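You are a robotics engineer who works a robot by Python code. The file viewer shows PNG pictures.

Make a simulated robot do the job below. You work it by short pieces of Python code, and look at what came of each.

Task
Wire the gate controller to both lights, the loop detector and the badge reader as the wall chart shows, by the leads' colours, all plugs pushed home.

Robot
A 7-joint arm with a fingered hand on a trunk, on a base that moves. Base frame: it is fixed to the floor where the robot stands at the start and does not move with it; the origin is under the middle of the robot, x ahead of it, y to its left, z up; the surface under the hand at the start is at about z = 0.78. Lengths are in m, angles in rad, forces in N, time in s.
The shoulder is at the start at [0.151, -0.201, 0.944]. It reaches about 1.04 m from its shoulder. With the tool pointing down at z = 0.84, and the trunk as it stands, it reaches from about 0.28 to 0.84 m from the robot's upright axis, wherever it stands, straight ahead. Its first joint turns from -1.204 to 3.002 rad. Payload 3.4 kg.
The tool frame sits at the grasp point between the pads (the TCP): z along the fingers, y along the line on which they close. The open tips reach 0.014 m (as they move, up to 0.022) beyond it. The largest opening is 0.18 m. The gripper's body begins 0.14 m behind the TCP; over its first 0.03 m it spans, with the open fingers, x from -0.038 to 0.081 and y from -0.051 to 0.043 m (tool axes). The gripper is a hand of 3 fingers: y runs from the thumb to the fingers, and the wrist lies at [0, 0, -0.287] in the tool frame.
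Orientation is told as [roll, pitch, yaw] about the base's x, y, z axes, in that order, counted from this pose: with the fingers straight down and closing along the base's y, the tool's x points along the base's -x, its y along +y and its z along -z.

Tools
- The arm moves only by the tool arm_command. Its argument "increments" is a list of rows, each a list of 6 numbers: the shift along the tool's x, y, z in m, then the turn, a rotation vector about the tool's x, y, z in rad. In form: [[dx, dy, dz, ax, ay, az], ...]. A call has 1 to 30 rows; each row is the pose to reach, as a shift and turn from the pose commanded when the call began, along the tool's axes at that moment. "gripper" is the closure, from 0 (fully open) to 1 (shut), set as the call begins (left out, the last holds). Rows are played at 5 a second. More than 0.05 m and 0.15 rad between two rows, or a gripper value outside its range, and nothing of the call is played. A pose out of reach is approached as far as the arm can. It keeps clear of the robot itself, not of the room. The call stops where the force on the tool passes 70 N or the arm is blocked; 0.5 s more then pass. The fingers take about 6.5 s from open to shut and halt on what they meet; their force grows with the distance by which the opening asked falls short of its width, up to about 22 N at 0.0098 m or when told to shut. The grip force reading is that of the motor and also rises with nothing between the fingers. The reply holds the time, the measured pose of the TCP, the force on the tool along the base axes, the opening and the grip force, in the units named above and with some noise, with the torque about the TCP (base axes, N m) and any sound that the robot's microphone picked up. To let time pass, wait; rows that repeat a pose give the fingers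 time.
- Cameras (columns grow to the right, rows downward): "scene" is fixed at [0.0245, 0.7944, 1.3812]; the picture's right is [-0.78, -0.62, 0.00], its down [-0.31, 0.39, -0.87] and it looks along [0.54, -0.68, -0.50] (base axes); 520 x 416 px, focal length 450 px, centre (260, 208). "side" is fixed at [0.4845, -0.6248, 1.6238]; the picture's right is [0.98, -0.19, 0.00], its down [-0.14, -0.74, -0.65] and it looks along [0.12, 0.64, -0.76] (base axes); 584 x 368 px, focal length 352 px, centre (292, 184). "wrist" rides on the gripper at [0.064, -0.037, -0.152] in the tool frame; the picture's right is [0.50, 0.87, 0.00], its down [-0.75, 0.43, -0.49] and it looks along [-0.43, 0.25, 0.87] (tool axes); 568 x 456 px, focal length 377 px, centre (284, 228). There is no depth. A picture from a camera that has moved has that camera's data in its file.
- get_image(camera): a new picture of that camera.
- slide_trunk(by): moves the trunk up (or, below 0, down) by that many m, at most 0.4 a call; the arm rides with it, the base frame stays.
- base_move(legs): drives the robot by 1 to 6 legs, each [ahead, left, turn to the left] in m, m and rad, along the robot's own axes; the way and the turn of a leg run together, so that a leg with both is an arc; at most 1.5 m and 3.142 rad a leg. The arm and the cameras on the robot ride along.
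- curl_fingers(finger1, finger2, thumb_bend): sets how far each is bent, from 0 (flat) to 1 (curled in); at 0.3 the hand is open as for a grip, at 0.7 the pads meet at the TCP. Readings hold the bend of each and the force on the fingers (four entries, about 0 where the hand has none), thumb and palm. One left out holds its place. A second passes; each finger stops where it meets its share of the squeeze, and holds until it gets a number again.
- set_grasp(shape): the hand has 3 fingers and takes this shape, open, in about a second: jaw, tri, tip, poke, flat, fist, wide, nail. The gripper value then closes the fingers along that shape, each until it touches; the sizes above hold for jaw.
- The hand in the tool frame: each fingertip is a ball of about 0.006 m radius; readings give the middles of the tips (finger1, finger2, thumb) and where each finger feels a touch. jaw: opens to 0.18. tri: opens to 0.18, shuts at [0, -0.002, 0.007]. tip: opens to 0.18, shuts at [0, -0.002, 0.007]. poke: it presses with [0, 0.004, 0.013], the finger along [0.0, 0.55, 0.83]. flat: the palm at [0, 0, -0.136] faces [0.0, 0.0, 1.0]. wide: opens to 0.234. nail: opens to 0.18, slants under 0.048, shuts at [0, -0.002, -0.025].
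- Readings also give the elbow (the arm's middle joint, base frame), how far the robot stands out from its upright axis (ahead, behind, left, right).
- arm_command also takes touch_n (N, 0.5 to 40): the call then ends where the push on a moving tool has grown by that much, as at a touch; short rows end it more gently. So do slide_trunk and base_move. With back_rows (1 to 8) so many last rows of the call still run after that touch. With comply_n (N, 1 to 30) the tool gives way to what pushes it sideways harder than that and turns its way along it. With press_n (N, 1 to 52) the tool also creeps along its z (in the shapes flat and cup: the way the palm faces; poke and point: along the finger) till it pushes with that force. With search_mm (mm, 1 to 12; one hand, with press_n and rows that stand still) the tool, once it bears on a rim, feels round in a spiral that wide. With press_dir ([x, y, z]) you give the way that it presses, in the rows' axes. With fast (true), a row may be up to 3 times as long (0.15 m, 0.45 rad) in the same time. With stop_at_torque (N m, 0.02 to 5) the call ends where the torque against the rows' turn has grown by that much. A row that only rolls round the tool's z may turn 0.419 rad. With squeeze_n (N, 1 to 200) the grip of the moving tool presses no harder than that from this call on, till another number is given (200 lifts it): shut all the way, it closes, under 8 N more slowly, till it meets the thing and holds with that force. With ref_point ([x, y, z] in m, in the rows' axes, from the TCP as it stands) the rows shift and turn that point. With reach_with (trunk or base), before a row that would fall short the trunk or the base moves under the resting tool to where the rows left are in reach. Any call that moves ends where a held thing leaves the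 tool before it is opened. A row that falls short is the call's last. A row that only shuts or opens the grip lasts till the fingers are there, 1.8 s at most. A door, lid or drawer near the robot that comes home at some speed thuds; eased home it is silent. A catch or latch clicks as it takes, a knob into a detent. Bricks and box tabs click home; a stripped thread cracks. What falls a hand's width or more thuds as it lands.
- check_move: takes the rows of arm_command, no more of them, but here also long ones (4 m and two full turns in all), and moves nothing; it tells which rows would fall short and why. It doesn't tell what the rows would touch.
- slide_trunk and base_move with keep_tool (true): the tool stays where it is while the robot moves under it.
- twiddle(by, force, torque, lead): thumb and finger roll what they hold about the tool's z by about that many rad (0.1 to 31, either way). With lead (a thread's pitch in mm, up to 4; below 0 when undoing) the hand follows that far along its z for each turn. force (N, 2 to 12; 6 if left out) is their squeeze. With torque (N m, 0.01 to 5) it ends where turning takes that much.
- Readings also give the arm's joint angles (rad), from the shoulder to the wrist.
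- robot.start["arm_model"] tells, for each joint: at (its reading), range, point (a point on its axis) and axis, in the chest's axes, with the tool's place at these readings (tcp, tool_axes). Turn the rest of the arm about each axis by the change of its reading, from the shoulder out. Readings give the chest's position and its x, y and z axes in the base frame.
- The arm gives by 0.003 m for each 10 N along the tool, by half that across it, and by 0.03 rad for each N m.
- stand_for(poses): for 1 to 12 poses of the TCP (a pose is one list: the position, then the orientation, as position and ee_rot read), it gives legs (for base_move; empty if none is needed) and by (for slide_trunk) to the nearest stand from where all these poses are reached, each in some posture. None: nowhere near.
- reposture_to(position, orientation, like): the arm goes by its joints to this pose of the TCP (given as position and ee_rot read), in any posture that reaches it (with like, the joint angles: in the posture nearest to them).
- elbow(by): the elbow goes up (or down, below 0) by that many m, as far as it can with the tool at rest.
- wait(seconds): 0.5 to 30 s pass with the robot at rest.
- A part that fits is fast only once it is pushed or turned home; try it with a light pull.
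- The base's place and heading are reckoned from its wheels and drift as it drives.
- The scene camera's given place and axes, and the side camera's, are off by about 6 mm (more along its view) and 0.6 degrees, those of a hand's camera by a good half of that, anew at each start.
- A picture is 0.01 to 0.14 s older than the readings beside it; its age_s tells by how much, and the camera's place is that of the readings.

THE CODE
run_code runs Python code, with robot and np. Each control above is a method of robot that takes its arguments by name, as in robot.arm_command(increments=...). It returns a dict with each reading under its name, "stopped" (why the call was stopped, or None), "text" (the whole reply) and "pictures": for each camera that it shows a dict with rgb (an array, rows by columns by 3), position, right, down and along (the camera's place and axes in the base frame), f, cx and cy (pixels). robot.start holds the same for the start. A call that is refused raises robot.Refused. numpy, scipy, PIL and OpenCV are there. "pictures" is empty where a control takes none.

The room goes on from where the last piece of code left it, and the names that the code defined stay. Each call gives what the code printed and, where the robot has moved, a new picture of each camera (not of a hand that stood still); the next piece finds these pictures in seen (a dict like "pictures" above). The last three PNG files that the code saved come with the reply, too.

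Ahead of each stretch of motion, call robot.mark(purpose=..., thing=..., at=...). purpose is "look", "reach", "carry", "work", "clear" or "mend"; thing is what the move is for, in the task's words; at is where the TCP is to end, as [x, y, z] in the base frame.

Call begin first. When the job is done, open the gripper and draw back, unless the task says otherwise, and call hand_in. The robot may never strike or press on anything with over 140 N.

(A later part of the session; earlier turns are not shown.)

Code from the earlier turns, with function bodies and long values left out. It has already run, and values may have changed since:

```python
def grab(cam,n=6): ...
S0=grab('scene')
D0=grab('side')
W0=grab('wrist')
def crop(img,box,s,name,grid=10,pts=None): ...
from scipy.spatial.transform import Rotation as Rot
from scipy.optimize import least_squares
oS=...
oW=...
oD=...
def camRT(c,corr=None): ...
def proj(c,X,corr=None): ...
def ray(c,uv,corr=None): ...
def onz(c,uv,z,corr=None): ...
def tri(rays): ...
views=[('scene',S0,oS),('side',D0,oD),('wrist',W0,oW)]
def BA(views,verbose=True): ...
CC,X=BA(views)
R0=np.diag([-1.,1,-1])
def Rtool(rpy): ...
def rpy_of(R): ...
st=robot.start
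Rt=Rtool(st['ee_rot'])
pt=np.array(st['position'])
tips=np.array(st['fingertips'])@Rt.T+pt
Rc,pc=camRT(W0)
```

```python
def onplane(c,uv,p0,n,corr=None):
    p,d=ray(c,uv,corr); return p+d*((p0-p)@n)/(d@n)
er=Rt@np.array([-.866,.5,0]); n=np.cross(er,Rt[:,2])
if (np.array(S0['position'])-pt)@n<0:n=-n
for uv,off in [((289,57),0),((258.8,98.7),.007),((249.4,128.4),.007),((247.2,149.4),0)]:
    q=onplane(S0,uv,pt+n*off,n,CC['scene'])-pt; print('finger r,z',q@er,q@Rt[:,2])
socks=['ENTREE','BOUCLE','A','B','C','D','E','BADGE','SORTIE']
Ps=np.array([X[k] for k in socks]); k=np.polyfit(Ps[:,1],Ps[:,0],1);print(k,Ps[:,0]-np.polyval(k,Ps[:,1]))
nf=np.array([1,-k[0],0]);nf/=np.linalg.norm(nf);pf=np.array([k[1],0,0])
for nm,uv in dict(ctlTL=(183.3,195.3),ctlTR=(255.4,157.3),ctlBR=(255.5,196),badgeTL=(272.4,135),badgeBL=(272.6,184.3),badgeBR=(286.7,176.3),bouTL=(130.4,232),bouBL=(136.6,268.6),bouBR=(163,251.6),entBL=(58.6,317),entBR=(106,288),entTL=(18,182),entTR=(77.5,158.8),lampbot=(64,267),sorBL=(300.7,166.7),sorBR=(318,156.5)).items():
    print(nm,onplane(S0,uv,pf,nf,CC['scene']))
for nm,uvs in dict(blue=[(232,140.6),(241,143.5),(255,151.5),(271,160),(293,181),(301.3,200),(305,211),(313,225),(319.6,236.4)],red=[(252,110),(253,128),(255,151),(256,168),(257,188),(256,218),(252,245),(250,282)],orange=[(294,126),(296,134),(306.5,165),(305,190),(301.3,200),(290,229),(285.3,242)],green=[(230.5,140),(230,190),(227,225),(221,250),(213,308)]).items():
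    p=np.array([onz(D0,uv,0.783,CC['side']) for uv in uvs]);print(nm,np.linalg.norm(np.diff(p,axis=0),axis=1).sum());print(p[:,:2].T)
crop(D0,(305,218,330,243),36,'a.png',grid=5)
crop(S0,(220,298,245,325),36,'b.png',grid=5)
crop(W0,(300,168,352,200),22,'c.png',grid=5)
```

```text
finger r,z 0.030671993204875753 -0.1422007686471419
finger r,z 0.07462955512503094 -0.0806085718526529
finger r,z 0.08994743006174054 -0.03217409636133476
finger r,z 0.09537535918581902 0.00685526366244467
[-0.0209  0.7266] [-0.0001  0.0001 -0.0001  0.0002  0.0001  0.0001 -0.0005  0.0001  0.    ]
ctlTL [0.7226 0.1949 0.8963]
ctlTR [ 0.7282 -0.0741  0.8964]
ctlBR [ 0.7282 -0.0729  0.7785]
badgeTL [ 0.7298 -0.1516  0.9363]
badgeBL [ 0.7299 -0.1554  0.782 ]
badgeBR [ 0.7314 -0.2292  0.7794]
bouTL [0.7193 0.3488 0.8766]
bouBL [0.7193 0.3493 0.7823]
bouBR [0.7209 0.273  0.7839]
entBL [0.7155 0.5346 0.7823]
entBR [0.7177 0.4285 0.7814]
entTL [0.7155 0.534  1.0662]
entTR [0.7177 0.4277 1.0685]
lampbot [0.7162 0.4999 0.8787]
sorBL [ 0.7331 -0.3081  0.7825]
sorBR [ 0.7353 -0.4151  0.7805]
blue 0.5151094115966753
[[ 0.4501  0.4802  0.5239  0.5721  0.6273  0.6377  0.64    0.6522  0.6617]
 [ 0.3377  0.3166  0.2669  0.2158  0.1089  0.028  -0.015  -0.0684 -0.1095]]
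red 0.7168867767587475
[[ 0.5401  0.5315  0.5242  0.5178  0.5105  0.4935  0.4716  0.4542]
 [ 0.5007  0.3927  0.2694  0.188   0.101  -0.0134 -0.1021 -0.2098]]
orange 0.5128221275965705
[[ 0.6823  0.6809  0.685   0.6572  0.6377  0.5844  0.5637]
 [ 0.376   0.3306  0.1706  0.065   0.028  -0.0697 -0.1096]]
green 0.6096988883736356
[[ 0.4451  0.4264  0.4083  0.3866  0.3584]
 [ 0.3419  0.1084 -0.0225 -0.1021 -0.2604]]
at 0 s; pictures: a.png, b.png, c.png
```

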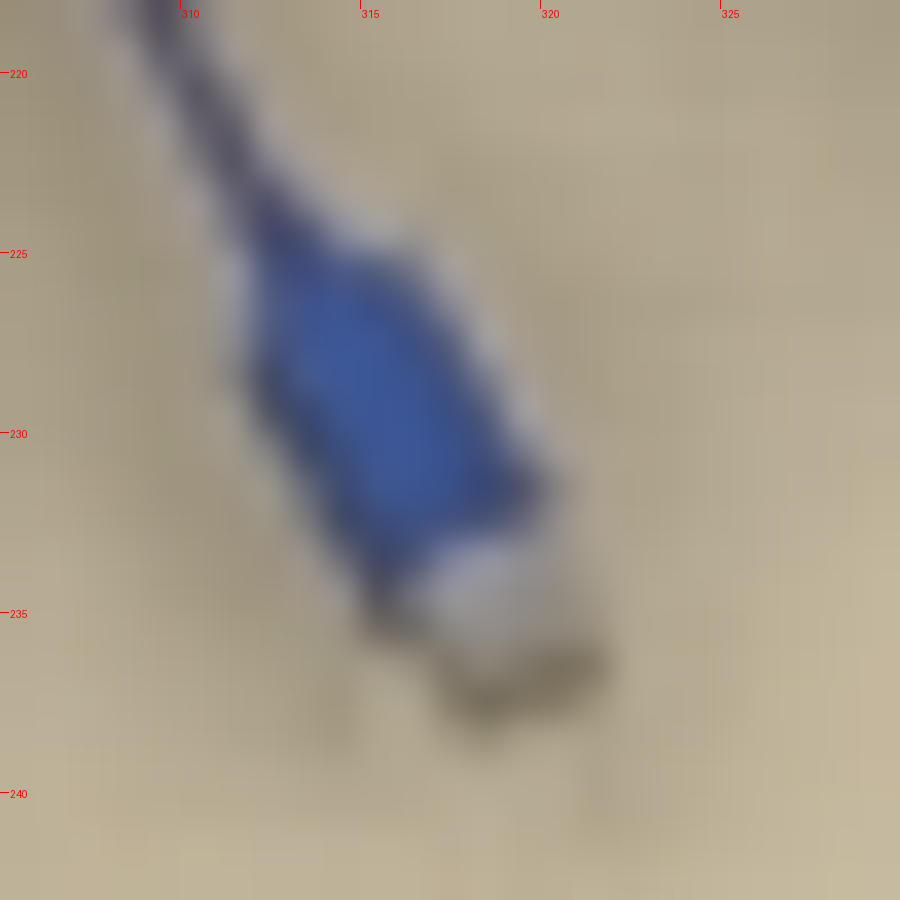

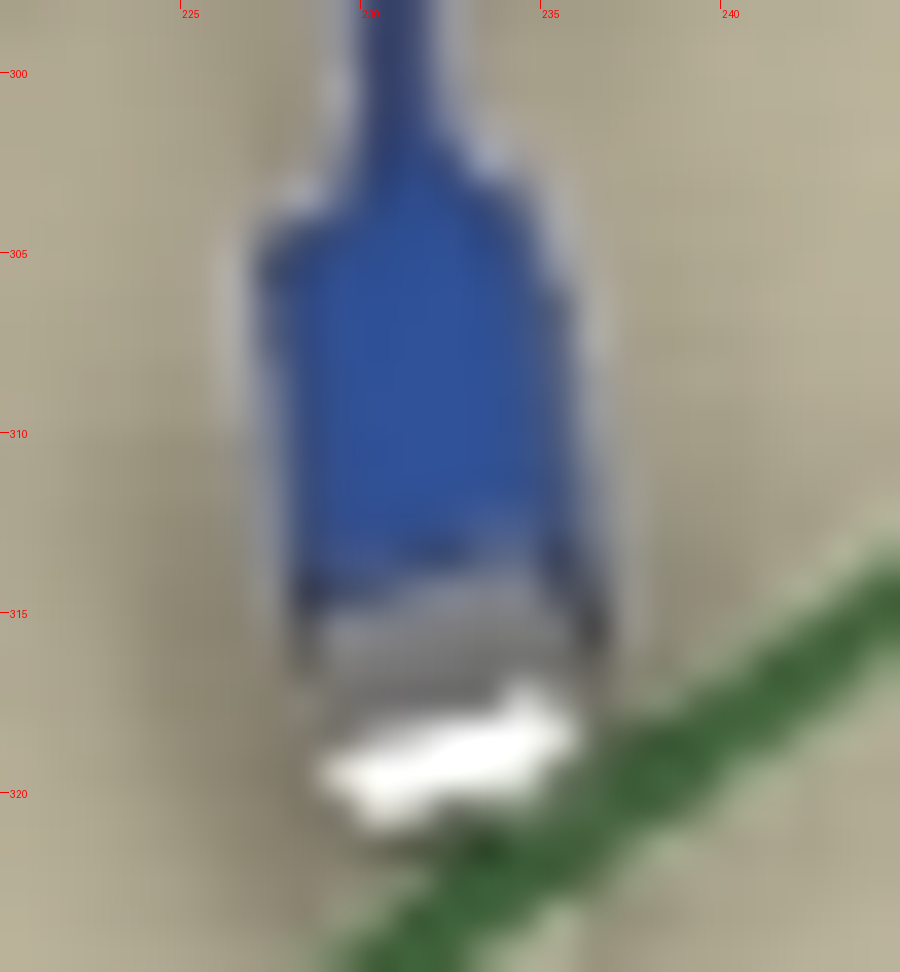

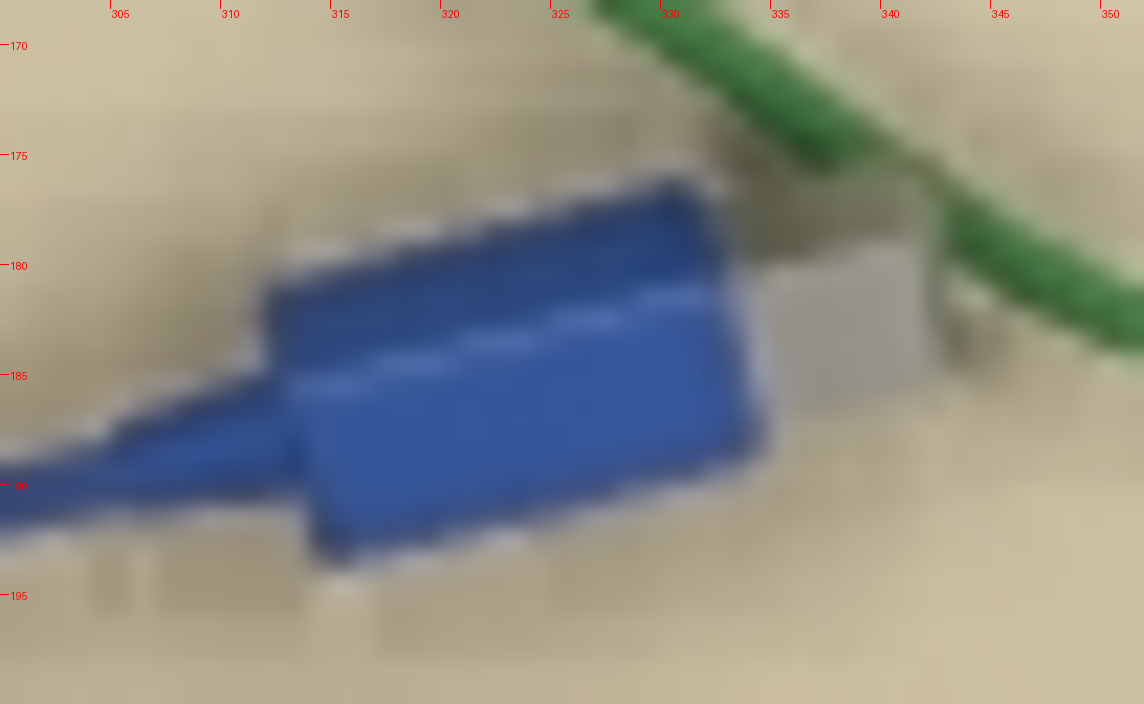

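```python
AM=st['arm_model'];q0=np.array(AM['at']);rng=np.array(AM['range'])
def FK(q,chest=None,allp=False):
    cp,ca=chest if chest is not None else (np.array(st['chest position']),np.array(st['chest axes']).T)
    R=np.eye(3);t=np.zeros(3);pts=[]
    for i in range(7):
        a=np.array(AM['axis'][i]);p=np.array(AM['point'][i]);pts.append(R@p+t)
        Ri=Rot.from_rotvec(a/np.linalg.norm(a)*(q[i]-q0[i])).as_matrix()
        t=R@(p-Ri@p)+t;R=R@Ri
    P=ca@(R@np.array(AM['tcp'])+t)+cp;RR=ca@R@np.array(AM['tool_axes']).T
    if allp:return P,RR,np.array(pts)@ca.T+cp
    return P,RR
print(FK(q0,allp=True))
def Rgrip(head,tilt=np.radians(30),roll=0.,az=0.):
    # head: plug heading; hand leans back by tilt; roll about the plug axis; az about tool z
    return Rot.from_euler('z',head).as_matrix()@Rot.from_euler('x',roll).as_matrix()@Rot.from_euler('y',-tilt).as_matrix()@R0@Rot.from_euler('z',az).as_matrix()
print(Rgrip(0))
def IK(p,R,qi,chest=None):
    def f(q):
        P,RR=FK(q,chest);return np.r_[(P-p),0.3*Rot.from_matrix(RR@R.T).as_rotvec(),0.002*(q-qi)]
    s=least_squares(f,np.clip(qi,rng[:,0]+1e-3,rng[:,1]-1e-3),bounds=(rng[:,0],rng[:,1]));return s.x,np.linalg.norm(s.fun[:6])
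def rel(p0,Ra,p,R): return list(Ra.T@(np.array(p)-p0))+list(Rot.from_matrix(Ra.T@R).as_rotvec())
HD=0.021
seq=[('bR',X['bR'],-77),('BADGE',X['BADGE']-[.015,0,0],1),('bL',np.array([.53,.23,.785]),120),('E',X['E']-[.015,0,0],1),('oR',X['oR'],-117),('A',X['A']-[.015,0,0],1),('oL',X['oL'],90),('BOUCLE',X['BOUCLE']-[.015,0,0],1),('rL',X['rL'],84),('ENTREE',X['ENTREE']-[.02,0,0],1),('rR',X['rR'],-98),('D',X['D']-[.02,0,0],1),('gR',X['gR'],-98),('SORTIE',X['SORTIE']-[.02,0,0],1),('gL',X['gL'],83),('B',X['B']-[.02,0,0],1)]
for nm,p,h in seq:
    R=Rgrip(np.radians(h))
    r=robot.check_move(increments=[rel(pt,Rt,p+[0,0,.08],R),rel(pt,Rt,p,R)])
    q,e=IK(p,R,q0)
    print(nm,q.round(2),round(e,4),r['text'][:300])
ps=[robot.get_image(camera='wrist')['pictures']['wrist'] for i in range(5)]
print(np.array([np.r_[p['position'],p['along']] for p in ps]))
```

```text
(array([0.382 , 0.2176, 1.1055]), array([[-1.    ,  0.0001,  0.0044],
       [ 0.0001,  1.    ,  0.0001],
       [-0.0044, -0.    , -1.    ]]), array([[ 0.1518, -0.1254,  0.9446],
       [ 0.1517, -0.2004,  0.9446],
       [ 0.2318, -0.1804,  1.0254],
       [ 0.4032, -0.1068,  1.2224],
       [ 0.3931, -0.0107,  1.2903],
       [ 0.3807,  0.2176,  1.3927],
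       [ 0.3809,  0.2176,  1.3377]]))
[[-0.866  0.     0.5  ]
 [ 0.     1.     0.   ]
 [-0.5    0.    -0.866]]
bR [ 2.44  0.32 -1.81  1.89  1.76 -1.86  1.25] 0.0 every row is in reach
fingertips at the last pose, as now bent (base frame): [[0.686, -0.011, 0.738], [0.719, -0.151, 0.821], [0.562, -0.114, 0.779]]
BADGE [ 2.22  0.99 -1.49  2.25  1.3  -1.52 -0.33] 0.0 every row is in reach
fingertips at the last pose, as now bent (base frame): [[0.645, -0.148, 0.775], [0.789, -0.145, 0.858], [0.72, -0.29, 0.816]]
bL [ 1.91  0.17 -1.17  1.85  1.77 -1.49 -1.97] 0.0 every row is in reach
fingertips at the last pose, as now bent (base frame): [[0.521, 0.146, 0.738], [0.449, 0.27, 0.821], [0.61, 0.28, 0.779]]
E [ 2.27  0.62 -1.56  2.17  1.3  -1.56 -0.04] 0.0 every row is in reach
fingertips at the last pose, as now bent (base frame): [[0.642, 0.003, 0.775], [0.785, 0.006, 0.858], [0.716, -0.139, 0.817]]
oR [ 2.68  0.23 -2.06  1.82  2.26 -1.68  1.77] 0.0 every row is in reach
fingertips at the last pose, as now bent (base frame): [[0.646, -0.053, 0.737], [0.581, -0.181, 0.82], [0.485, -0.052, 0.779]]
A [ 2.39  0.11 -1.67  1.82  1.38 -1.5   0.14] 0.0 every row is in reach
fingertips at the last pose, as now bent (base frame): [[0.638, 0.204, 0.775], [0.781, 0.207, 0.859], [0.712, 0.061, 0.817]]
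oL [ 2.1  -0.13 -1.4   1.27  1.68 -1.23 -1.74] 0.0 every row is in reach
fingertips at the last pose, as now bent (base frame): [[0.632, 0.285, 0.738], [0.632, 0.429, 0.821], [0.776, 0.357, 0.78]]
BOUCLE [ 2.46 -0.31 -1.74  1.34  1.51 -1.41  0.08] 0.0 every row is in reach
fingertips at the last pose, as now bent (base frame): [[0.634, 0.355, 0.775], [0.778, 0.357, 0.858], [0.709, 0.212, 0.817]]
rL [ 2.24 -0.4  -1.56  1.33  1.6  -0.98 -1.25] 0.0301 would fall short: row 1, 2 (row 1: joint 2 at its end (1 is at the shoulder); short by 0.087 m and 0.314 rad; no clear posture reaches the last pose from here; it does with the base 0.071 m ahead and 0.071 to the left; it does with the tool turned by [0.192, 0.14, 0.087] rad about the base axes; wit
ENTREE [ 2.32 -0.4  -1.63  1.27  1.3  -1.31  0.1 ] 0.099 would fall short: row 1, 2 (row 1: joint 2 at its end (1 is at the shoulder); short by 0.258 m and 0.297 rad; no clear posture reaches the last pose from here; it does with the base 0.141 m ahead and 0.141 to the left; it does with the tool turned by [0.454, 0.0, 0.262] rad about the base axes; with
rR [ 2.85  0.69 -2.04  2.51  2.11 -1.69  1.7 ] 0.0004 every row is in reach
fingertips at the last pose, as now bent (base frame): [[0.507, -0.177, 0.739], [0.487, -0.319, 0.822], [0.354, -0.228, 0.78]]
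D [ 2.3   0.5  -1.58  2.12  1.31 -1.56  0.04] 0.0 every row is in reach
fingertips at the last pose, as now bent (base frame): [[0.636, 0.053, 0.775], [0.78, 0.055, 0.858], [0.711, -0.09, 0.817]]
gR [ 2.58  0.9  -1.67  2.51  2.29 -2.01  1.81] 0.0731 would fall short: row 1, 2 (row 1: the arm would meet the robot's body; short by 0.474 m and 1.501 rad; another posture of the arm reaches the last pose; with reach_with the robot looks for a place from which the rows are in reach)
fingertips at the last pose, as now bent (base frame): [[0.412, -0.2
SORTIE [ 2.23  1.32 -1.5   2.15  1.37 -1.41 -0.74] 0.0001 every row is in reach
fingertips at the last pose, as now bent (base frame): [[0.644, -0.318, 0.775], [0.788, -0.316, 0.858], [0.719, -0.461, 0.817]]
gL [ 2.29 -0.38 -1.55  1.59  1.53 -1.05 -0.97] 0.0 every row is in reach
fingertips at the last pose, as now bent (base frame): [[0.399, 0.416, 0.739], [0.416, 0.559, 0.821], [0.551, 0.47, 0.78]]
B [ 2.36  0.24 -1.64  1.95  1.35 -1.53  0.13] 0.0 every row is in reach
fingertips at the last pose, as now bent (base frame): [[0.634, 0.153, 0.775], [0.778, 0.156, 0.858], [0.709, 0.011, 0.817]]
[[ 0.323   0.179   1.2532  0.4266  0.2465 -0.8702]
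 [ 0.323   0.179   1.2532  0.4266  0.2465 -0.8702]
 [ 0.323   0.179   1.2532  0.4266  0.2465 -0.8702]
 [ 0.323   0.179   1.2532  0.4266  0.2465 -0.8702]
 [ 0.323   0.179   1.2532  0.4266  0.2465 -0.8702]]
at 0 s; pictures: scene, wrist, side
```

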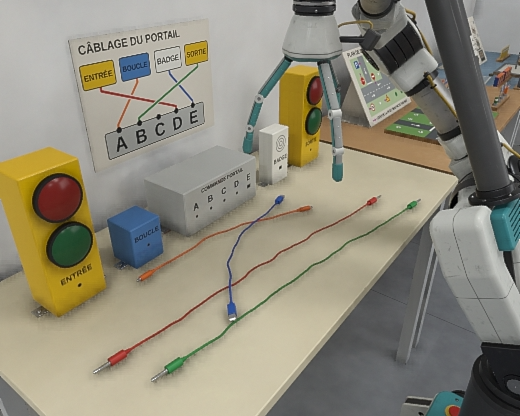

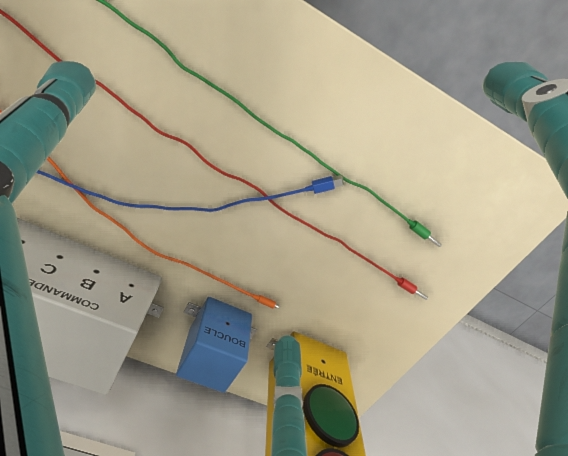

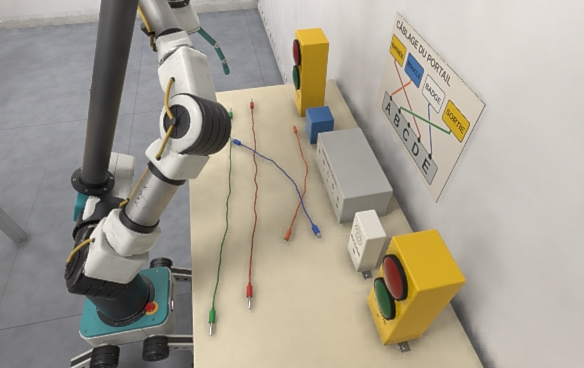

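```python
from scipy.interpolate import CubicSpline, PchipInterpolator
from scipy.spatial.transform import Slerp, RotationSpline
class St: pass
G=St();G.p=pt.copy();G.R=Rt.copy();G.last=st;G.log=[]
def meas(r=None):
    r=r or G.last; return np.array(r['position']),Rtool(r['ee_rot'])
def show(r):
    print('stopped:',r['stopped']);print(r['text'])
def brief(r):
    print('t',r['t'],'stop',r['stopped'],'p',r['position'],'rpy',r['ee_rot'],'F',r['wrist_force'],'ff',r['finger forces'],'q',r['joint angles'])
    known=set(st.keys())
    for k in r:
        if k not in known: print('  ',k,':',r[k])
def path(wps,n=None,vmax=0.04,wmax=0.125):
    # wps: list of (p,R or None); smooth eased path from the commanded pose
    ps=np.array([G.p]+[w[0] for w in wps]);Rs=[G.R]+[w[1] for w in wps]
    d=np.linalg.norm(np.diff(ps,axis=0),axis=1)+1e-5;s=np.r_[0,np.cumsum(d)]
    ik=[i for i,R in enumerate(Rs) if R is not None]
    sl=Slerp(s[ik],Rot.from_matrix([Rs[i] for i in ik]));Rr=sl(s)
    a=(Rr[:-1].inv()*Rr[1:]).magnitude()
    u=np.r_[0,np.cumsum(np.maximum(d/vmax,a/wmax)**0.8)]
    cs=PchipInterpolator(u,ps);sl=Slerp(u,Rr)
    uu=np.linspace(0,u[-1],400);pp=cs(uu);RR=sl(uu)
    c=np.r_[0,np.cumsum(np.maximum(np.linalg.norm(np.diff(pp,axis=0),axis=1)/vmax,(RR[:-1].inv()*RR[1:]).magnitude()/wmax)+1e-9)]
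    if n is None:n=int(np.ceil(c[-1]))+3
    v=np.minimum(1,np.minimum(np.arange(1,n+1),np.arange(n,0,-1))/3.5);f=np.cumsum(v)/v.sum()
    uq=np.clip(np.interp(f*c[-1],c,uu),0,u[-1])
    return list(zip(cs(uq),sl(uq).as_matrix()))
def rows_of(poses): return [[float(x) for x in rel(G.p,G.R,p,R)] for p,R in poses]
def chk(poses):
    if len(poses)>30: poses=[poses[int(i)] for i in np.linspace(0,len(poses)-1,30)]
    t=robot.check_move(increments=rows_of(poses))['text'];return t.startswith('every row'),t
def play(poses,check=True,**kw):
    if check:
        ok,t=chk(poses)
        if not ok: raise RuntimeError(t)
    for i in range(0,len(poses),30):
        ch=poses[i:i+30]
        r=robot.arm_command(increments=rows_of(ch),**kw);G.last=r;G.log.append(r)
        if r['stopped'] or 'press_n' in kw or 'comply_n' in kw:
            G.p,G.R=meas(r);break
        G.p,G.R=np.array(ch[-1][0]),ch[-1][1]
    return r
def mark(pu,th,at): robot.mark(purpose=pu,thing=th,at=[float(x) for x in at])
rad=np.radians
R=Rgrip(rad(-77));p=X['bR']+np.array([0.004,0.015,0.06])
mark('reach','blue lead plug',p)
r=play(path([(np.array([0.56,0.05,1.0]),None),(p,R)],n=24),gripper=0.7);show(r)
W1=grab('wrist',4);W1['r']=r
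crop(W1,(0,0,568,456),2,'a.png',grid=50,pts=proj(W1,np.array(list(X.values())),CC['wrist']))
```

```text
stopped: None
t: 6.0
position: [0.6596, -0.0742, 0.845]
ee_rot: [0.0, -0.522, -1.342]
wrist_force: [-0.5, -0.2, 0.8]
moment: [0.02, 0.01, -0.02]
gripper_width: 0.0541
grasp_force: 0.1
shape: jaw
bend: [0.58, 0.58, 0.58]
finger forces: [0.0, 0.1, 0.0, 0.0, 0.1, 0.0]
fingertips: [[0.0292, 0.0175, 0.0084], [-0.0292, 0.017, 0.0083], [0.0005, -0.0329, 0.0074]]
joint angles: [2.628, 0.246, -1.861, 1.801, 1.913, -1.826, 1.175]
elbow: [0.4749, -0.2647, 1.1492]
joints allow a turn about the tool's z of: [1.92, -4.189]
trunk travel left (down, up): [-0.059, 0.484]
robot x, y, heading: [-0.0004, 0.0009, -0.003]
stands out: [0.709, 0.256, 0.239, 0.333]
chest position: [0.1388, -0.0026, 0.9509]
chest axes: [[0.8927, 0.001, -0.4506], [0.0, 1.0, 0.0022], [0.4506, -0.0019, 0.8927]]
at 6 s; pictures: scene, wrist, side, a.png
```

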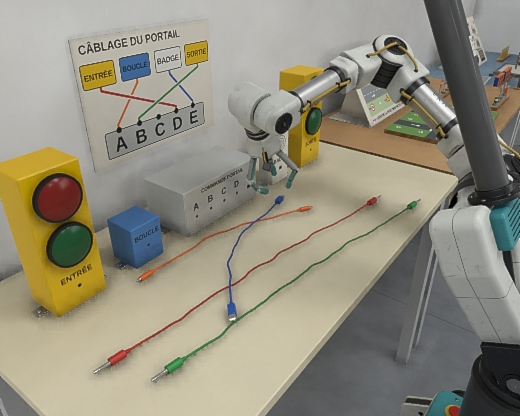

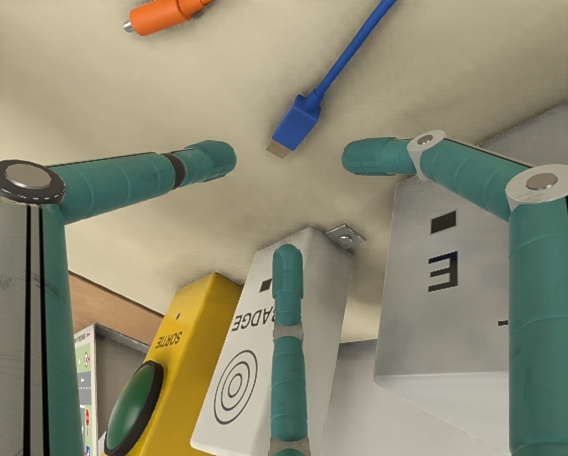

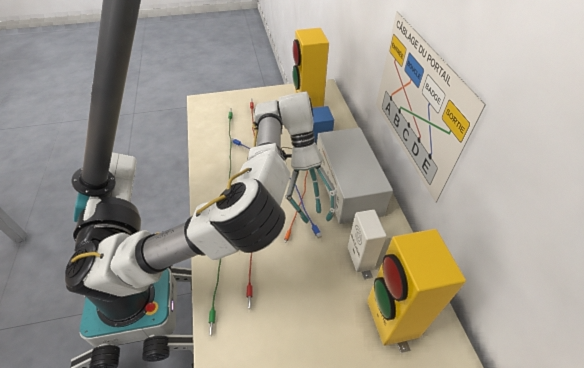

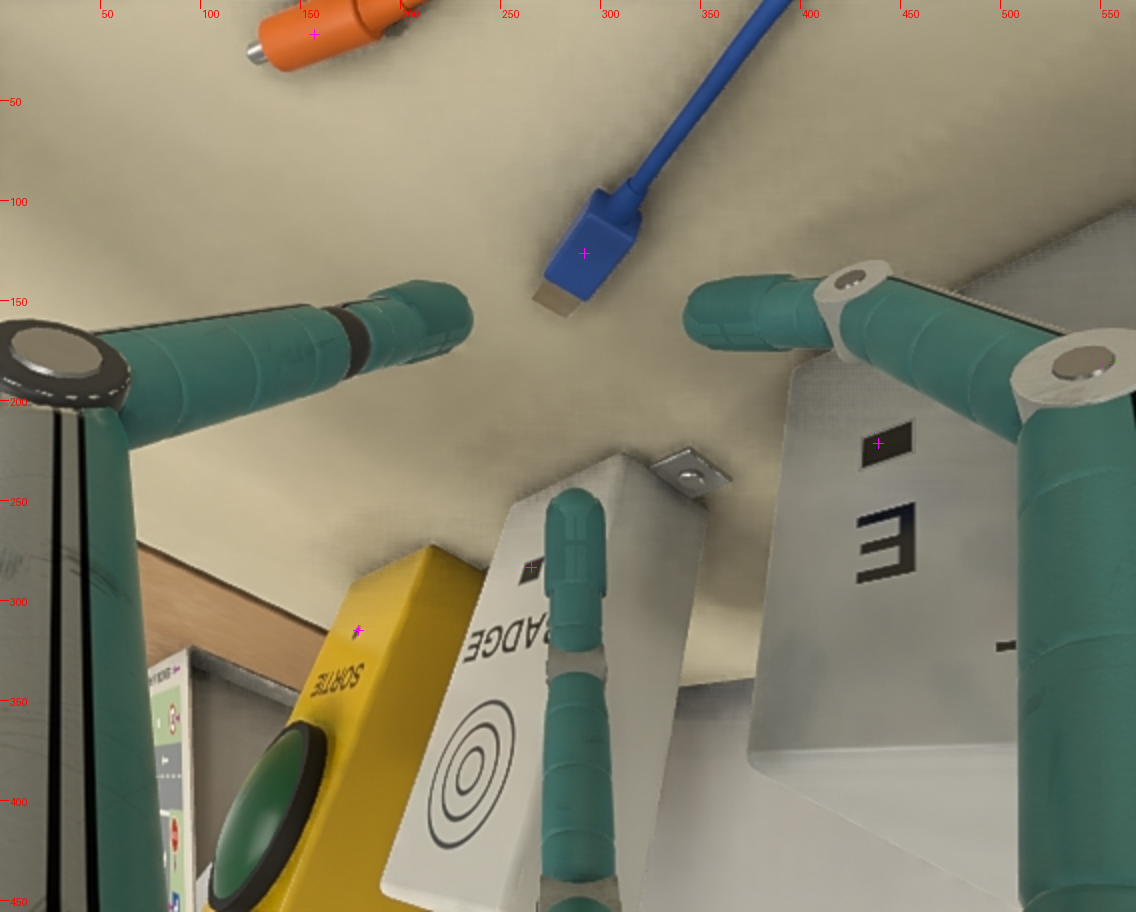

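```python
crop(W1,(255,80,335,165),12,'a.png',grid=5)
crop(W1,(420,200,470,245),20,'b.png',grid=5)
crop(W1,(110,0,220,50),10,'c.png',grid=10)
p_,R_=meas()
er=R_@np.array([.866,.5,0]); n=np.cross(er,R_[:,2])
if (np.array(W1['position'])-p_)@n<0:n=-n
for uv,off in [((541.5,181),.009),((425,139),.007),((354,159),0)]:
    q=onplane(W1,uv,p_+n*off,n,CC['wrist'])-p_; print('finger r,z',q@er,q@R_[:,2])
Rc,pc=camRT(W1);print('cam in tool',R_.T@(pc-p_),'\n',R_.T@Rc)
print(proj(W1,np.array(r['fingertips'])@R_.T+p_,CC['wrist']))
```

```text
finger r,z 0.06821223618282742 -0.07532847112653102
finger r,z 0.05950403387809345 -0.02232079449578739
finger r,z 0.03515224426206448 0.01006557392921811
cam in tool [ 0.0636 -0.0368 -0.1525] 
 [[ 0.4989 -0.7548 -0.4258]
 [ 0.8666  0.435   0.2444]
 [ 0.0007 -0.4909  0.8712]]
[[352.8323 162.5106]
 [285.4156 257.8392]
 [220.8221 162.5241]]
at 6 s; pictures: a.png, b.png, c.png
```

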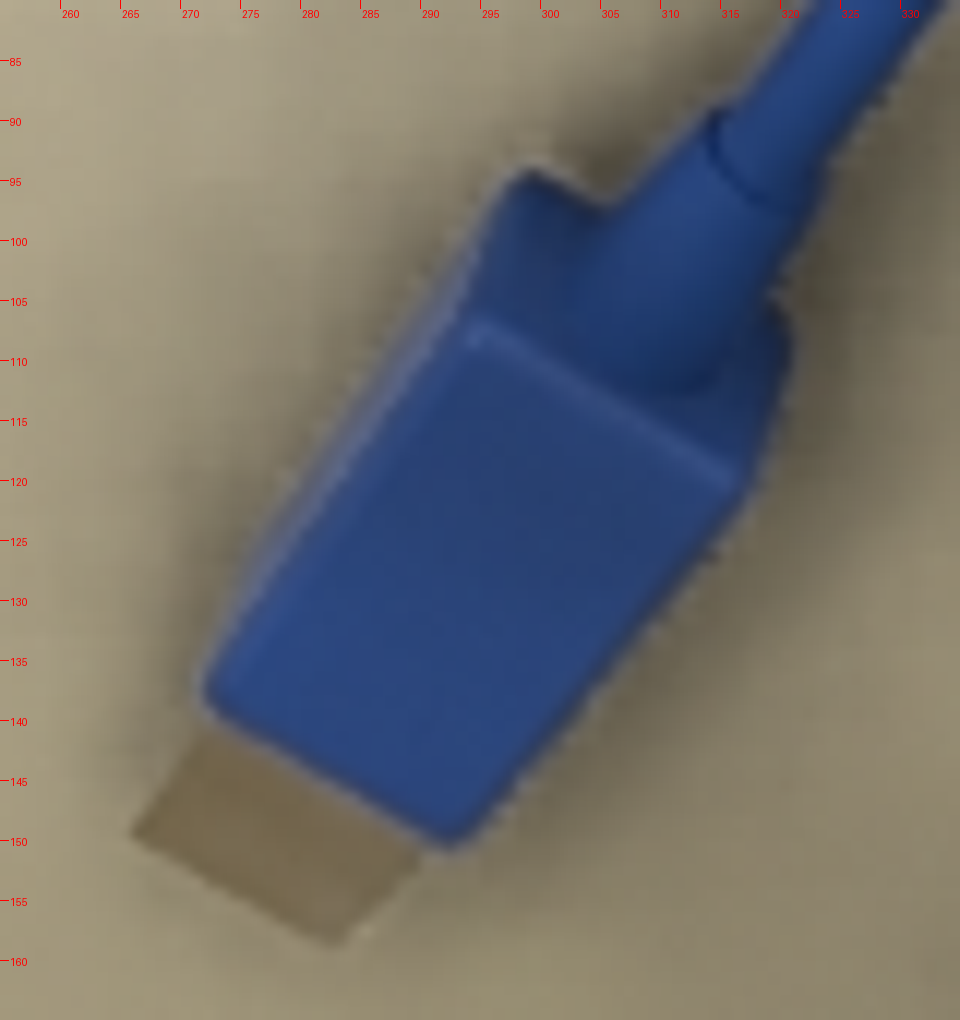

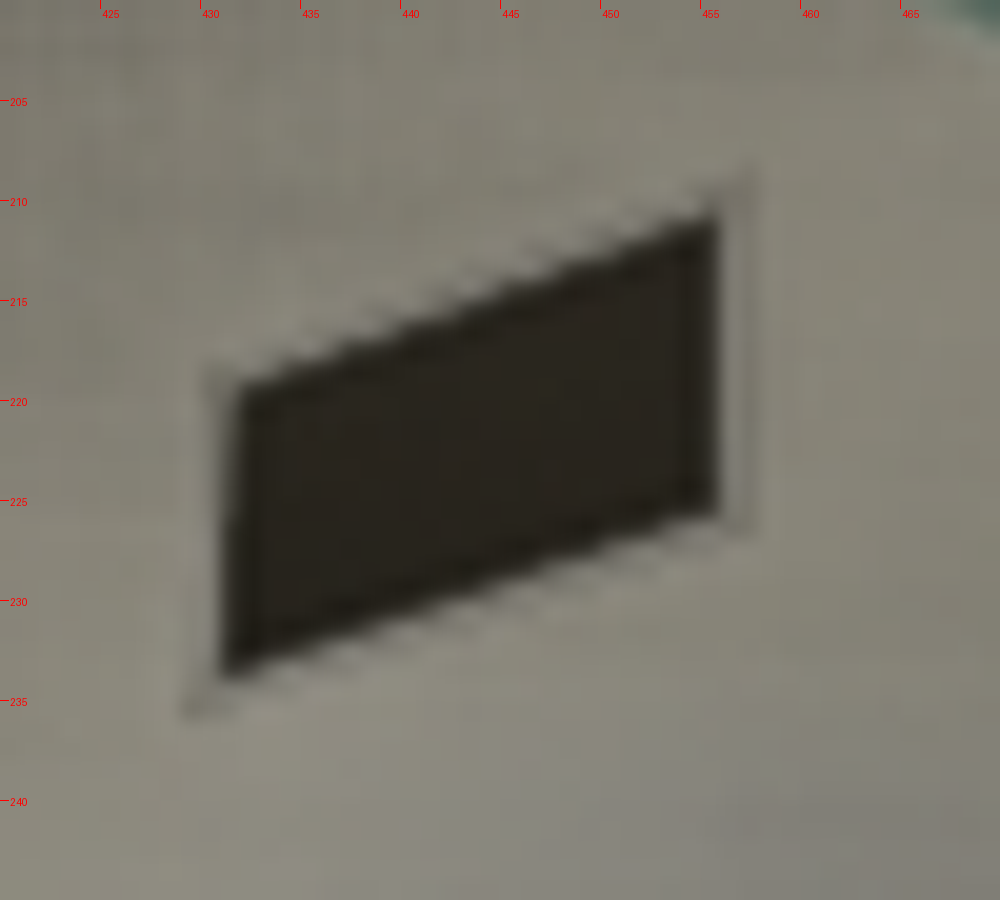

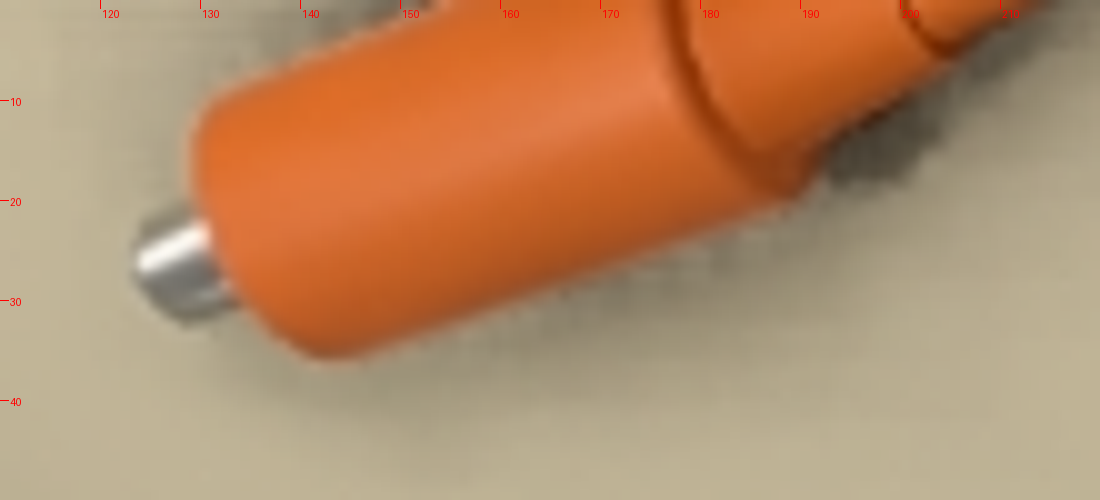

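```python
mark('reach','blue lead plug',G.p)
r=robot.curl_fingers(finger1=1.0,finger2=0.62,thumb_bend=0.62);G.last=r;show(r)
```

```text
stopped: None
t: 7.4
position: [0.6595, -0.0741, 0.8451]
ee_rot: [0.0, -0.522, -1.342]
wrist_force: [-0.1, 0.3, 0.0]
mean force: [0.25, -0.12, -0.11]
moment: [-0.01, 0.01, 0.01]
gripper_width: 0.0261
grasp_force: 0.1
shape: fingers
bend: [0.84, 0.62, 0.62]
finger forces: [0.1, 0.0, 0.0, 0.0, 0.0, 0.0]
fingertips: [[-0.0289, -0.0158, -0.022], [-0.0213, 0.0123, 0.0069], [-0.0001, -0.0249, 0.0066]]
joint angles: [2.63, 0.246, -1.861, 1.801, 1.913, -1.826, 1.175]
elbow: [0.4706, -0.264, 1.1483]
trunk travel left (down, up): [-0.059, 0.484]
robot x, y, heading: [-0.0004, 0.0009, -0.003]
stands out: [0.706, 0.256, 0.239, 0.333]
chest position: [0.1388, -0.0026, 0.9509]
chest axes: [[0.8927, 0.001, -0.4506], [0.0, 1.0, 0.0022], [0.4506, -0.002, 0.8927]]
at 7 s; pictures: scene, wrist, side
```

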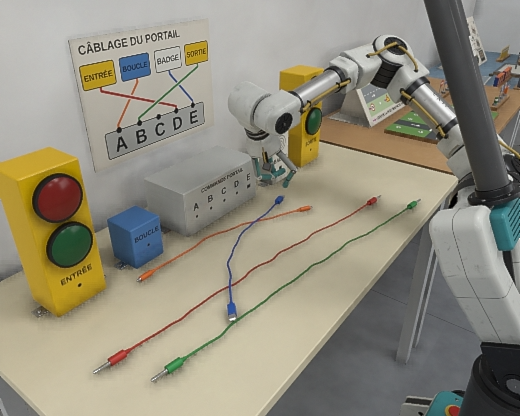

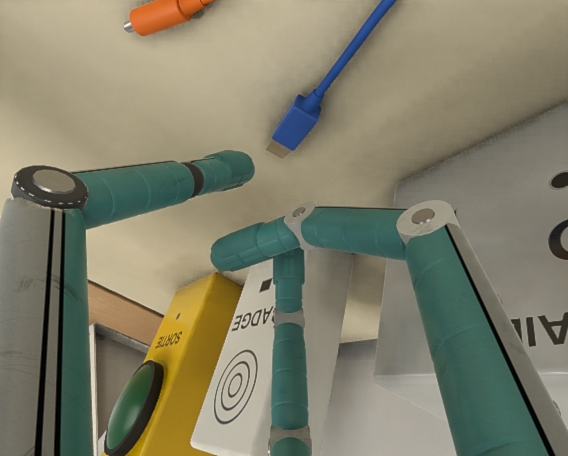

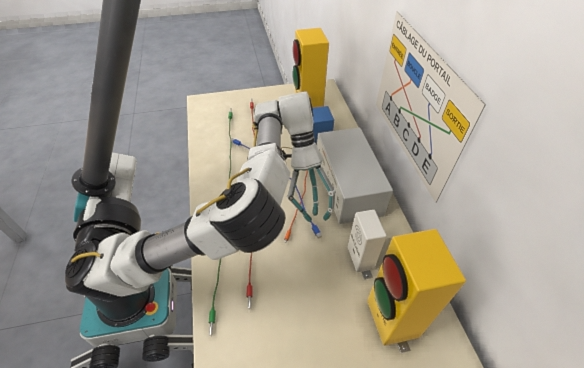

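```python
W2=grab('wrist',3)
print(robot.check_move(increments=[[0,0,0,0,0,0]])['text'])
crop(W2,(0,0,568,456),2,'a.png',grid=50)
S2=grab('scene',2);crop(S2,(220,90,320,220),8,'b.png')
# blue plug top-face corners
for zt in (0.790,0.791):
    c=np.array([onz(W1,uv,zt,CC['wrist']) for uv in [(294.3,105.7),(317.8,119.8),(293,151.7),(271.3,138.7)]]);print(c,np.linalg.norm(c-np.roll(c,1,0),axis=1))
    a=(c[2]+c[3]-c[0]-c[1]);print(np.degrees(np.arctan2(a[1],a[0])),c.mean(0))
    a/=np.linalg.norm(a)
    print('bottom',onplane(W1,(299,93.2),c[0],a,CC['wrist']))
    print('nose',[onz(W1,uv,zt-0.0015,CC['wrist']) for uv in [(265.4,149.3),(283,159.4)]])
print([onplane(W1,uv,pf,nf,CC['wrist']) for uv in [(432,219.2),(456,210.4),(456,225.6),(430.9,234.2)]])
```

```text
every row is in reach
fingertips at the last pose, as now bent (base frame): [[0.646, -0.09, 0.878], [0.676, -0.092, 0.85], [0.635, -0.083, 0.839]]
[[ 0.6462 -0.0728  0.79  ]
 [ 0.6599 -0.0696  0.79  ]
 [ 0.6665 -0.0973  0.79  ]
 [ 0.6522 -0.1001  0.79  ]] [0.028  0.014  0.0285 0.0145]
-77.08018836497072 [ 0.6562 -0.085   0.79  ]
bottom [ 0.6462 -0.0728  0.7796]
nose [array([ 0.6556, -0.111 ,  0.7885]), array([ 0.6675, -0.1085,  0.7885])]
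[[ 0.6459 -0.0721  0.791 ]
 [ 0.6595 -0.0689  0.791 ]
 [ 0.666  -0.0964  0.791 ]
 [ 0.6519 -0.0992  0.791 ]] [0.0278 0.014  0.0283 0.0144]
-77.08018836497094 [ 0.6558 -0.0841  0.791 ]
bottom [ 0.6458 -0.0721  0.7807]
nose [array([ 0.6552, -0.11  ,  0.7895]), array([ 0.667 , -0.1075,  0.7895])]
[array([ 0.7276, -0.0471,  0.8185]), array([ 0.7274, -0.0342,  0.8186]), array([ 0.7274, -0.0342,  0.8277]), array([ 0.7276, -0.0473,  0.8278])]
at 7 s; pictures: scene, wrist, side, a.png, b.png
```

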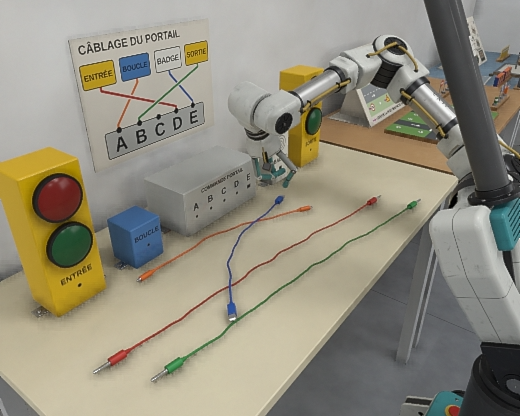

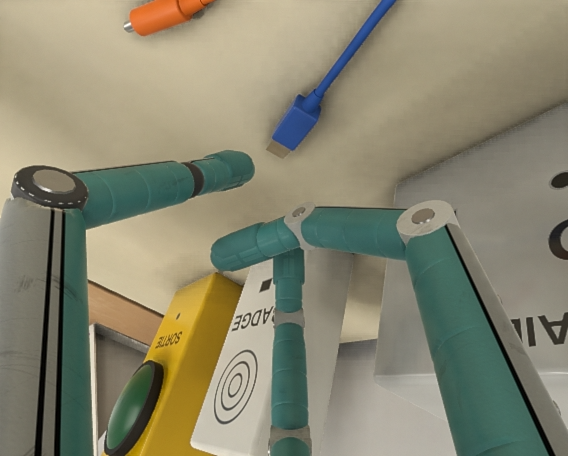

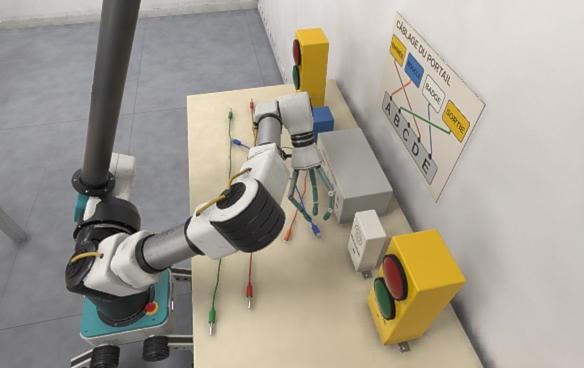

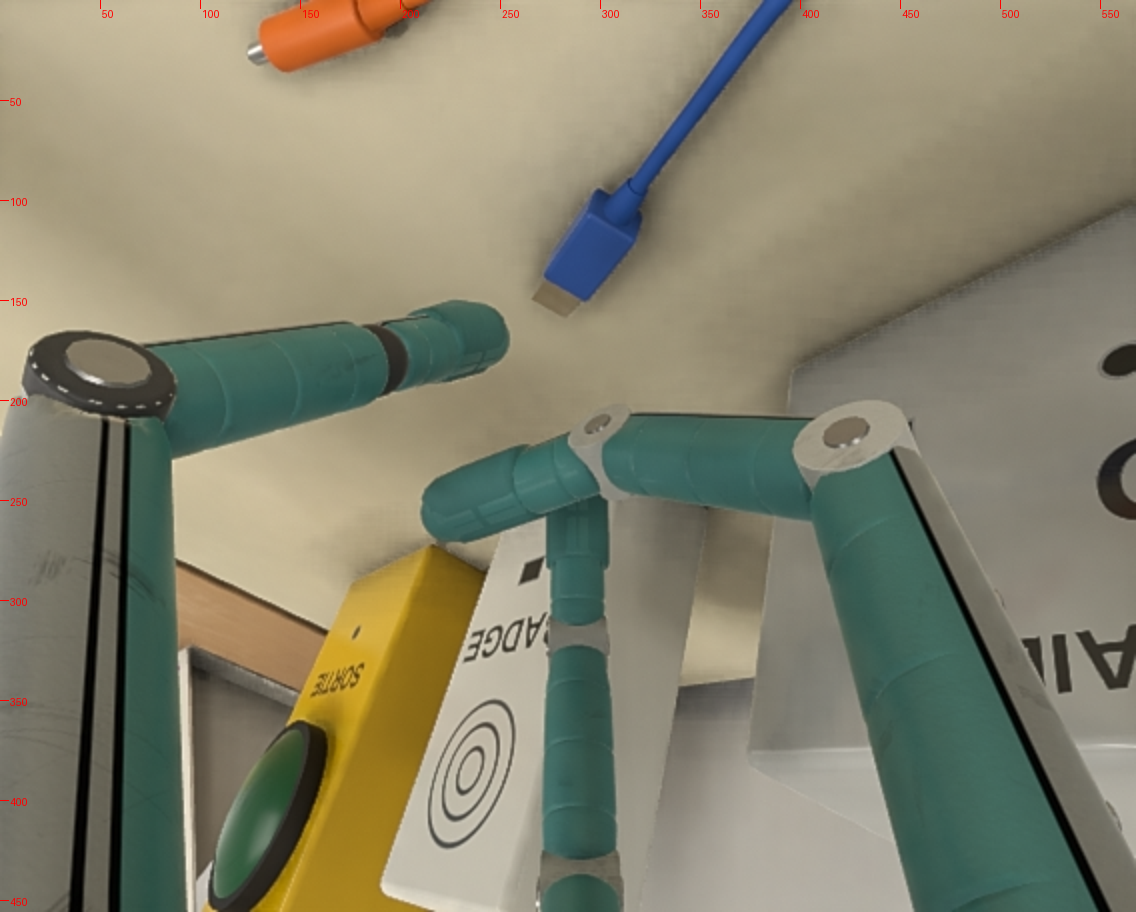

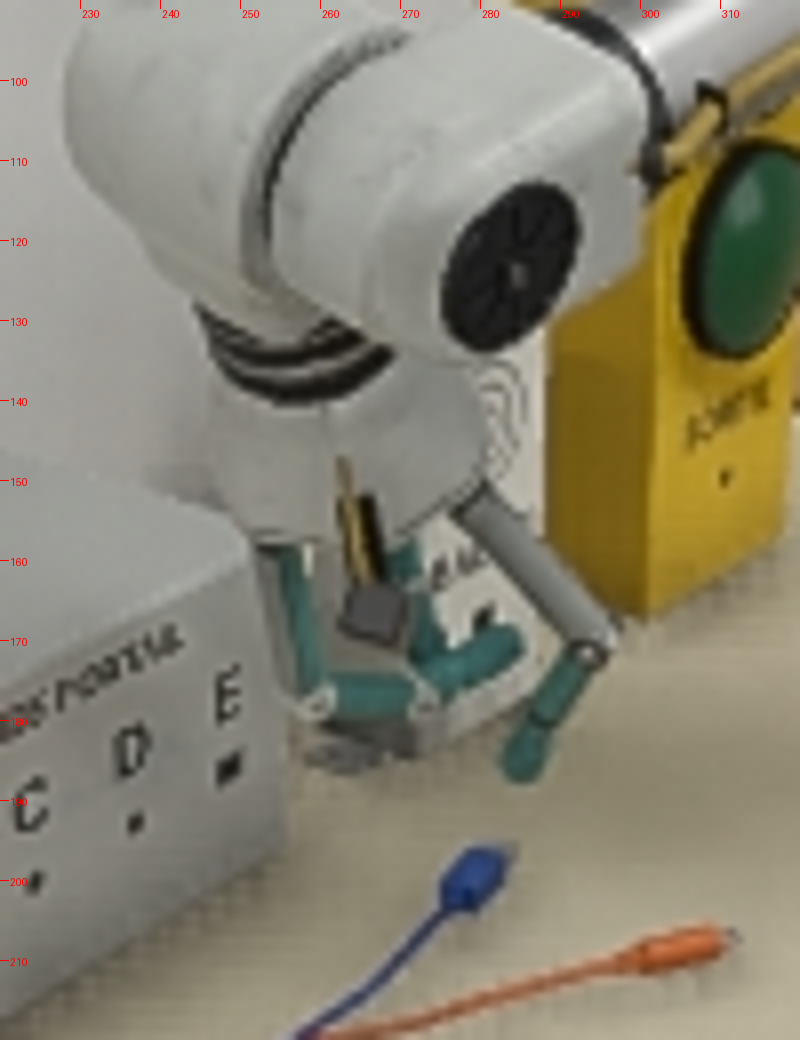

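```python
CT=dict(position=np.array([0.064,-0.037,-0.152]),right=np.array([0.5,0.866,0.0]),down=np.array([-0.7541,0.4354,-0.4916]),along=np.array([-0.4258,0.2458,0.8708]),f=W0['f'],cx=284.,cy=228.)
e1=np.array([.866,.5,0]);e2=np.array([-.866,.5,0]);eT=np.array([0,-1.,0]);ez=np.array([0,0,1.])
ftobs=[(e1*.096+ez*.007,(500.5,90)),(e2*.096+ez*.007,(287.8,346.7)),(eT*.096+ez*.007,(78.5,88)),(e1*.0336+ez*.0078,(355.7,161)),(e2*.0336+ez*.0078,(287.8,256.5)),(eT*.0333+ez*.0078,(222.3,161)),(eT*.0247+ez*.007,(240.7,171))]
oW1=dict(E=(443.5,222.4),BADGE=(265.8,284.8),SORTIE=(178.2,316.4))
views.append(('wrist',W1,oW1))
def BA(views,verbose=True):
    names=sorted({n for v in views for n in v[2] if sum(n in w[2] for w in views)>=2})
    X0=np.array([tri([ray(c,o[n]) for _,c,o in views if n in o]) for n in names])
    ci={'scene':0,'side':1,'wrist':2};nv=len(views)
    sig=np.array([[.005,.005,.008,.008,.008,.008]]*2+[[.003,.003,.004,.005,.005,.005]])
    sv=np.array([[.0004]*3+[.001]*3 if v[0]=='wrist' else [1e-5]*6 for v in views])
    FP=np.array([a for a,b in ftobs]);FU=np.array([b for a,b in ftobs])
    def res(x):
        C=x[:18].reshape(3,6);V=x[18:18+6*nv].reshape(nv,6);X=x[18+6*nv:].reshape(-1,3);r=[(C/sig).ravel(),(V/sv).ravel(),((proj(CT,FP,C[2])-FU)/1.5).ravel()]
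        for j,(k,c,o) in enumerate(views):
            ids=[i for i,n in enumerate(names) if n in o]
            r.append(((proj(c,X[ids],C[ci[k]]+V[j])-np.array([o[names[i]] for i in ids]))/0.3).ravel())
        return np.concatenate(r)
    s=least_squares(res,np.r_[np.zeros(18+6*nv),X0.ravel()],x_scale=0.01)
    C=s.x[:18].reshape(3,6);X=dict(zip(names,s.x[18+6*nv:].reshape(-1,3)))
    if verbose:
        print(C,'cost',s.cost);print(s.x[18:18+6*nv].reshape(nv,6)[2:]);print((proj(CT,FP,C[2])-FU).T)
        for n in socks+['bR']: print(n,X[n])
    return {k:C[i] for k,i in ci.items()},X
CC,X=BA(views)
print(np.mean([X[k][2] for k in ['gL','gR','rL','rR']]))
ZT=0.7795
c=np.array([onz(W1,uv,ZT+.0104,CC['wrist']) for uv in [(294.3,105.7),(317.8,119.8),(293,151.7),(271.3,138.7)]]);print(c.mean(0))
```

```text
[[ 0.0008 -0.0021  0.0027 -0.0032 -0.0009  0.0026]
 [-0.0042 -0.0044 -0.0003  0.0041  0.004  -0.0011]
 [-0.0024  0.0006  0.0023  0.0022  0.0024 -0.0017]] cost 11.455808072884906
[[ 0.     -0.     -0.      0.0002  0.0001  0.    ]
 [ 0.      0.      0.0001  0.      0.0001 -0.    ]]
[[-1.0909 -0.641   0.7582 -0.4384  0.1812  0.7625 -0.2869]
 [-2.4912  0.923  -1.5874  0.9447  1.157   0.9906  0.9542]]
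ENTREE [0.7152 0.4786 0.8259]
BOUCLE [0.719  0.308  0.8254]
A [0.7217 0.1582 0.8256]
B [0.723  0.108  0.8251]
C [0.7239 0.0584 0.8255]
D [0.7249 0.0076 0.8253]
E [ 0.7255 -0.0411  0.8252]
BADGE [ 0.7288 -0.1918  0.8249]
SORTIE [ 0.7323 -0.3614  0.8257]
bR [ 0.6549 -0.0867  0.788 ]
0.7888356105894536
[ 0.6557 -0.0872  0.7899]
at 7 s; pictures: none, as the robot has not moved
```

```python
ZT=0.7823
c=np.array([onz(W1,uv,ZT+.0104,CC['wrist']) for uv in [(294.3,105.7),(317.8,119.8),(293,151.7),(271.3,138.7)]]);cb=c.mean(0);print(cb)
AZ=rad(-30);TILT=rad(30)
def PIN(r): return -e1*r/2+ez*0.007
def hv(h): return np.array([np.cos(h),np.sin(h),0])
h=rad(-77.1);R=Rgrip(h,TILT,0,AZ)
gp=cb-0.003*hv(h);gp[2]=ZT+0.0063
pg=gp-R@PIN(0.0135)
mark('reach','blue lead plug',pg)
r=play(path([(pg+ez*0.008,R)]));brief(r);print(r['bend'],r['fingertips'])
W3=grab('wrist',3);W3['r']=r
crop(W3,(160,100,380,280),5,'a.png',pts=proj(W3,c,CC['wrist']))
```

```text
[ 0.6546 -0.0848  0.7927]
t 9.7 stop None p [0.6512, -0.0735, 0.8009] rpy [-0.286, -0.446, -0.757] F [-0.5, 0.3, 0.7] ff [0.1, 0.0, 0.0, 0.1, 0.0, 0.1] q [2.583, 0.243, -1.906, 1.866, 1.878, -1.765, 0.721]
   joints allow a turn about the tool's z of : [2.443, -3.665]
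[1.0, 0.62, 0.62] [[-0.0377, -0.0223, -0.0692], [-0.0207, 0.0131, 0.0073], [-0.0001, -0.0249, 0.0066]]
at 10 s; pictures: scene, wrist, side, a.png
```

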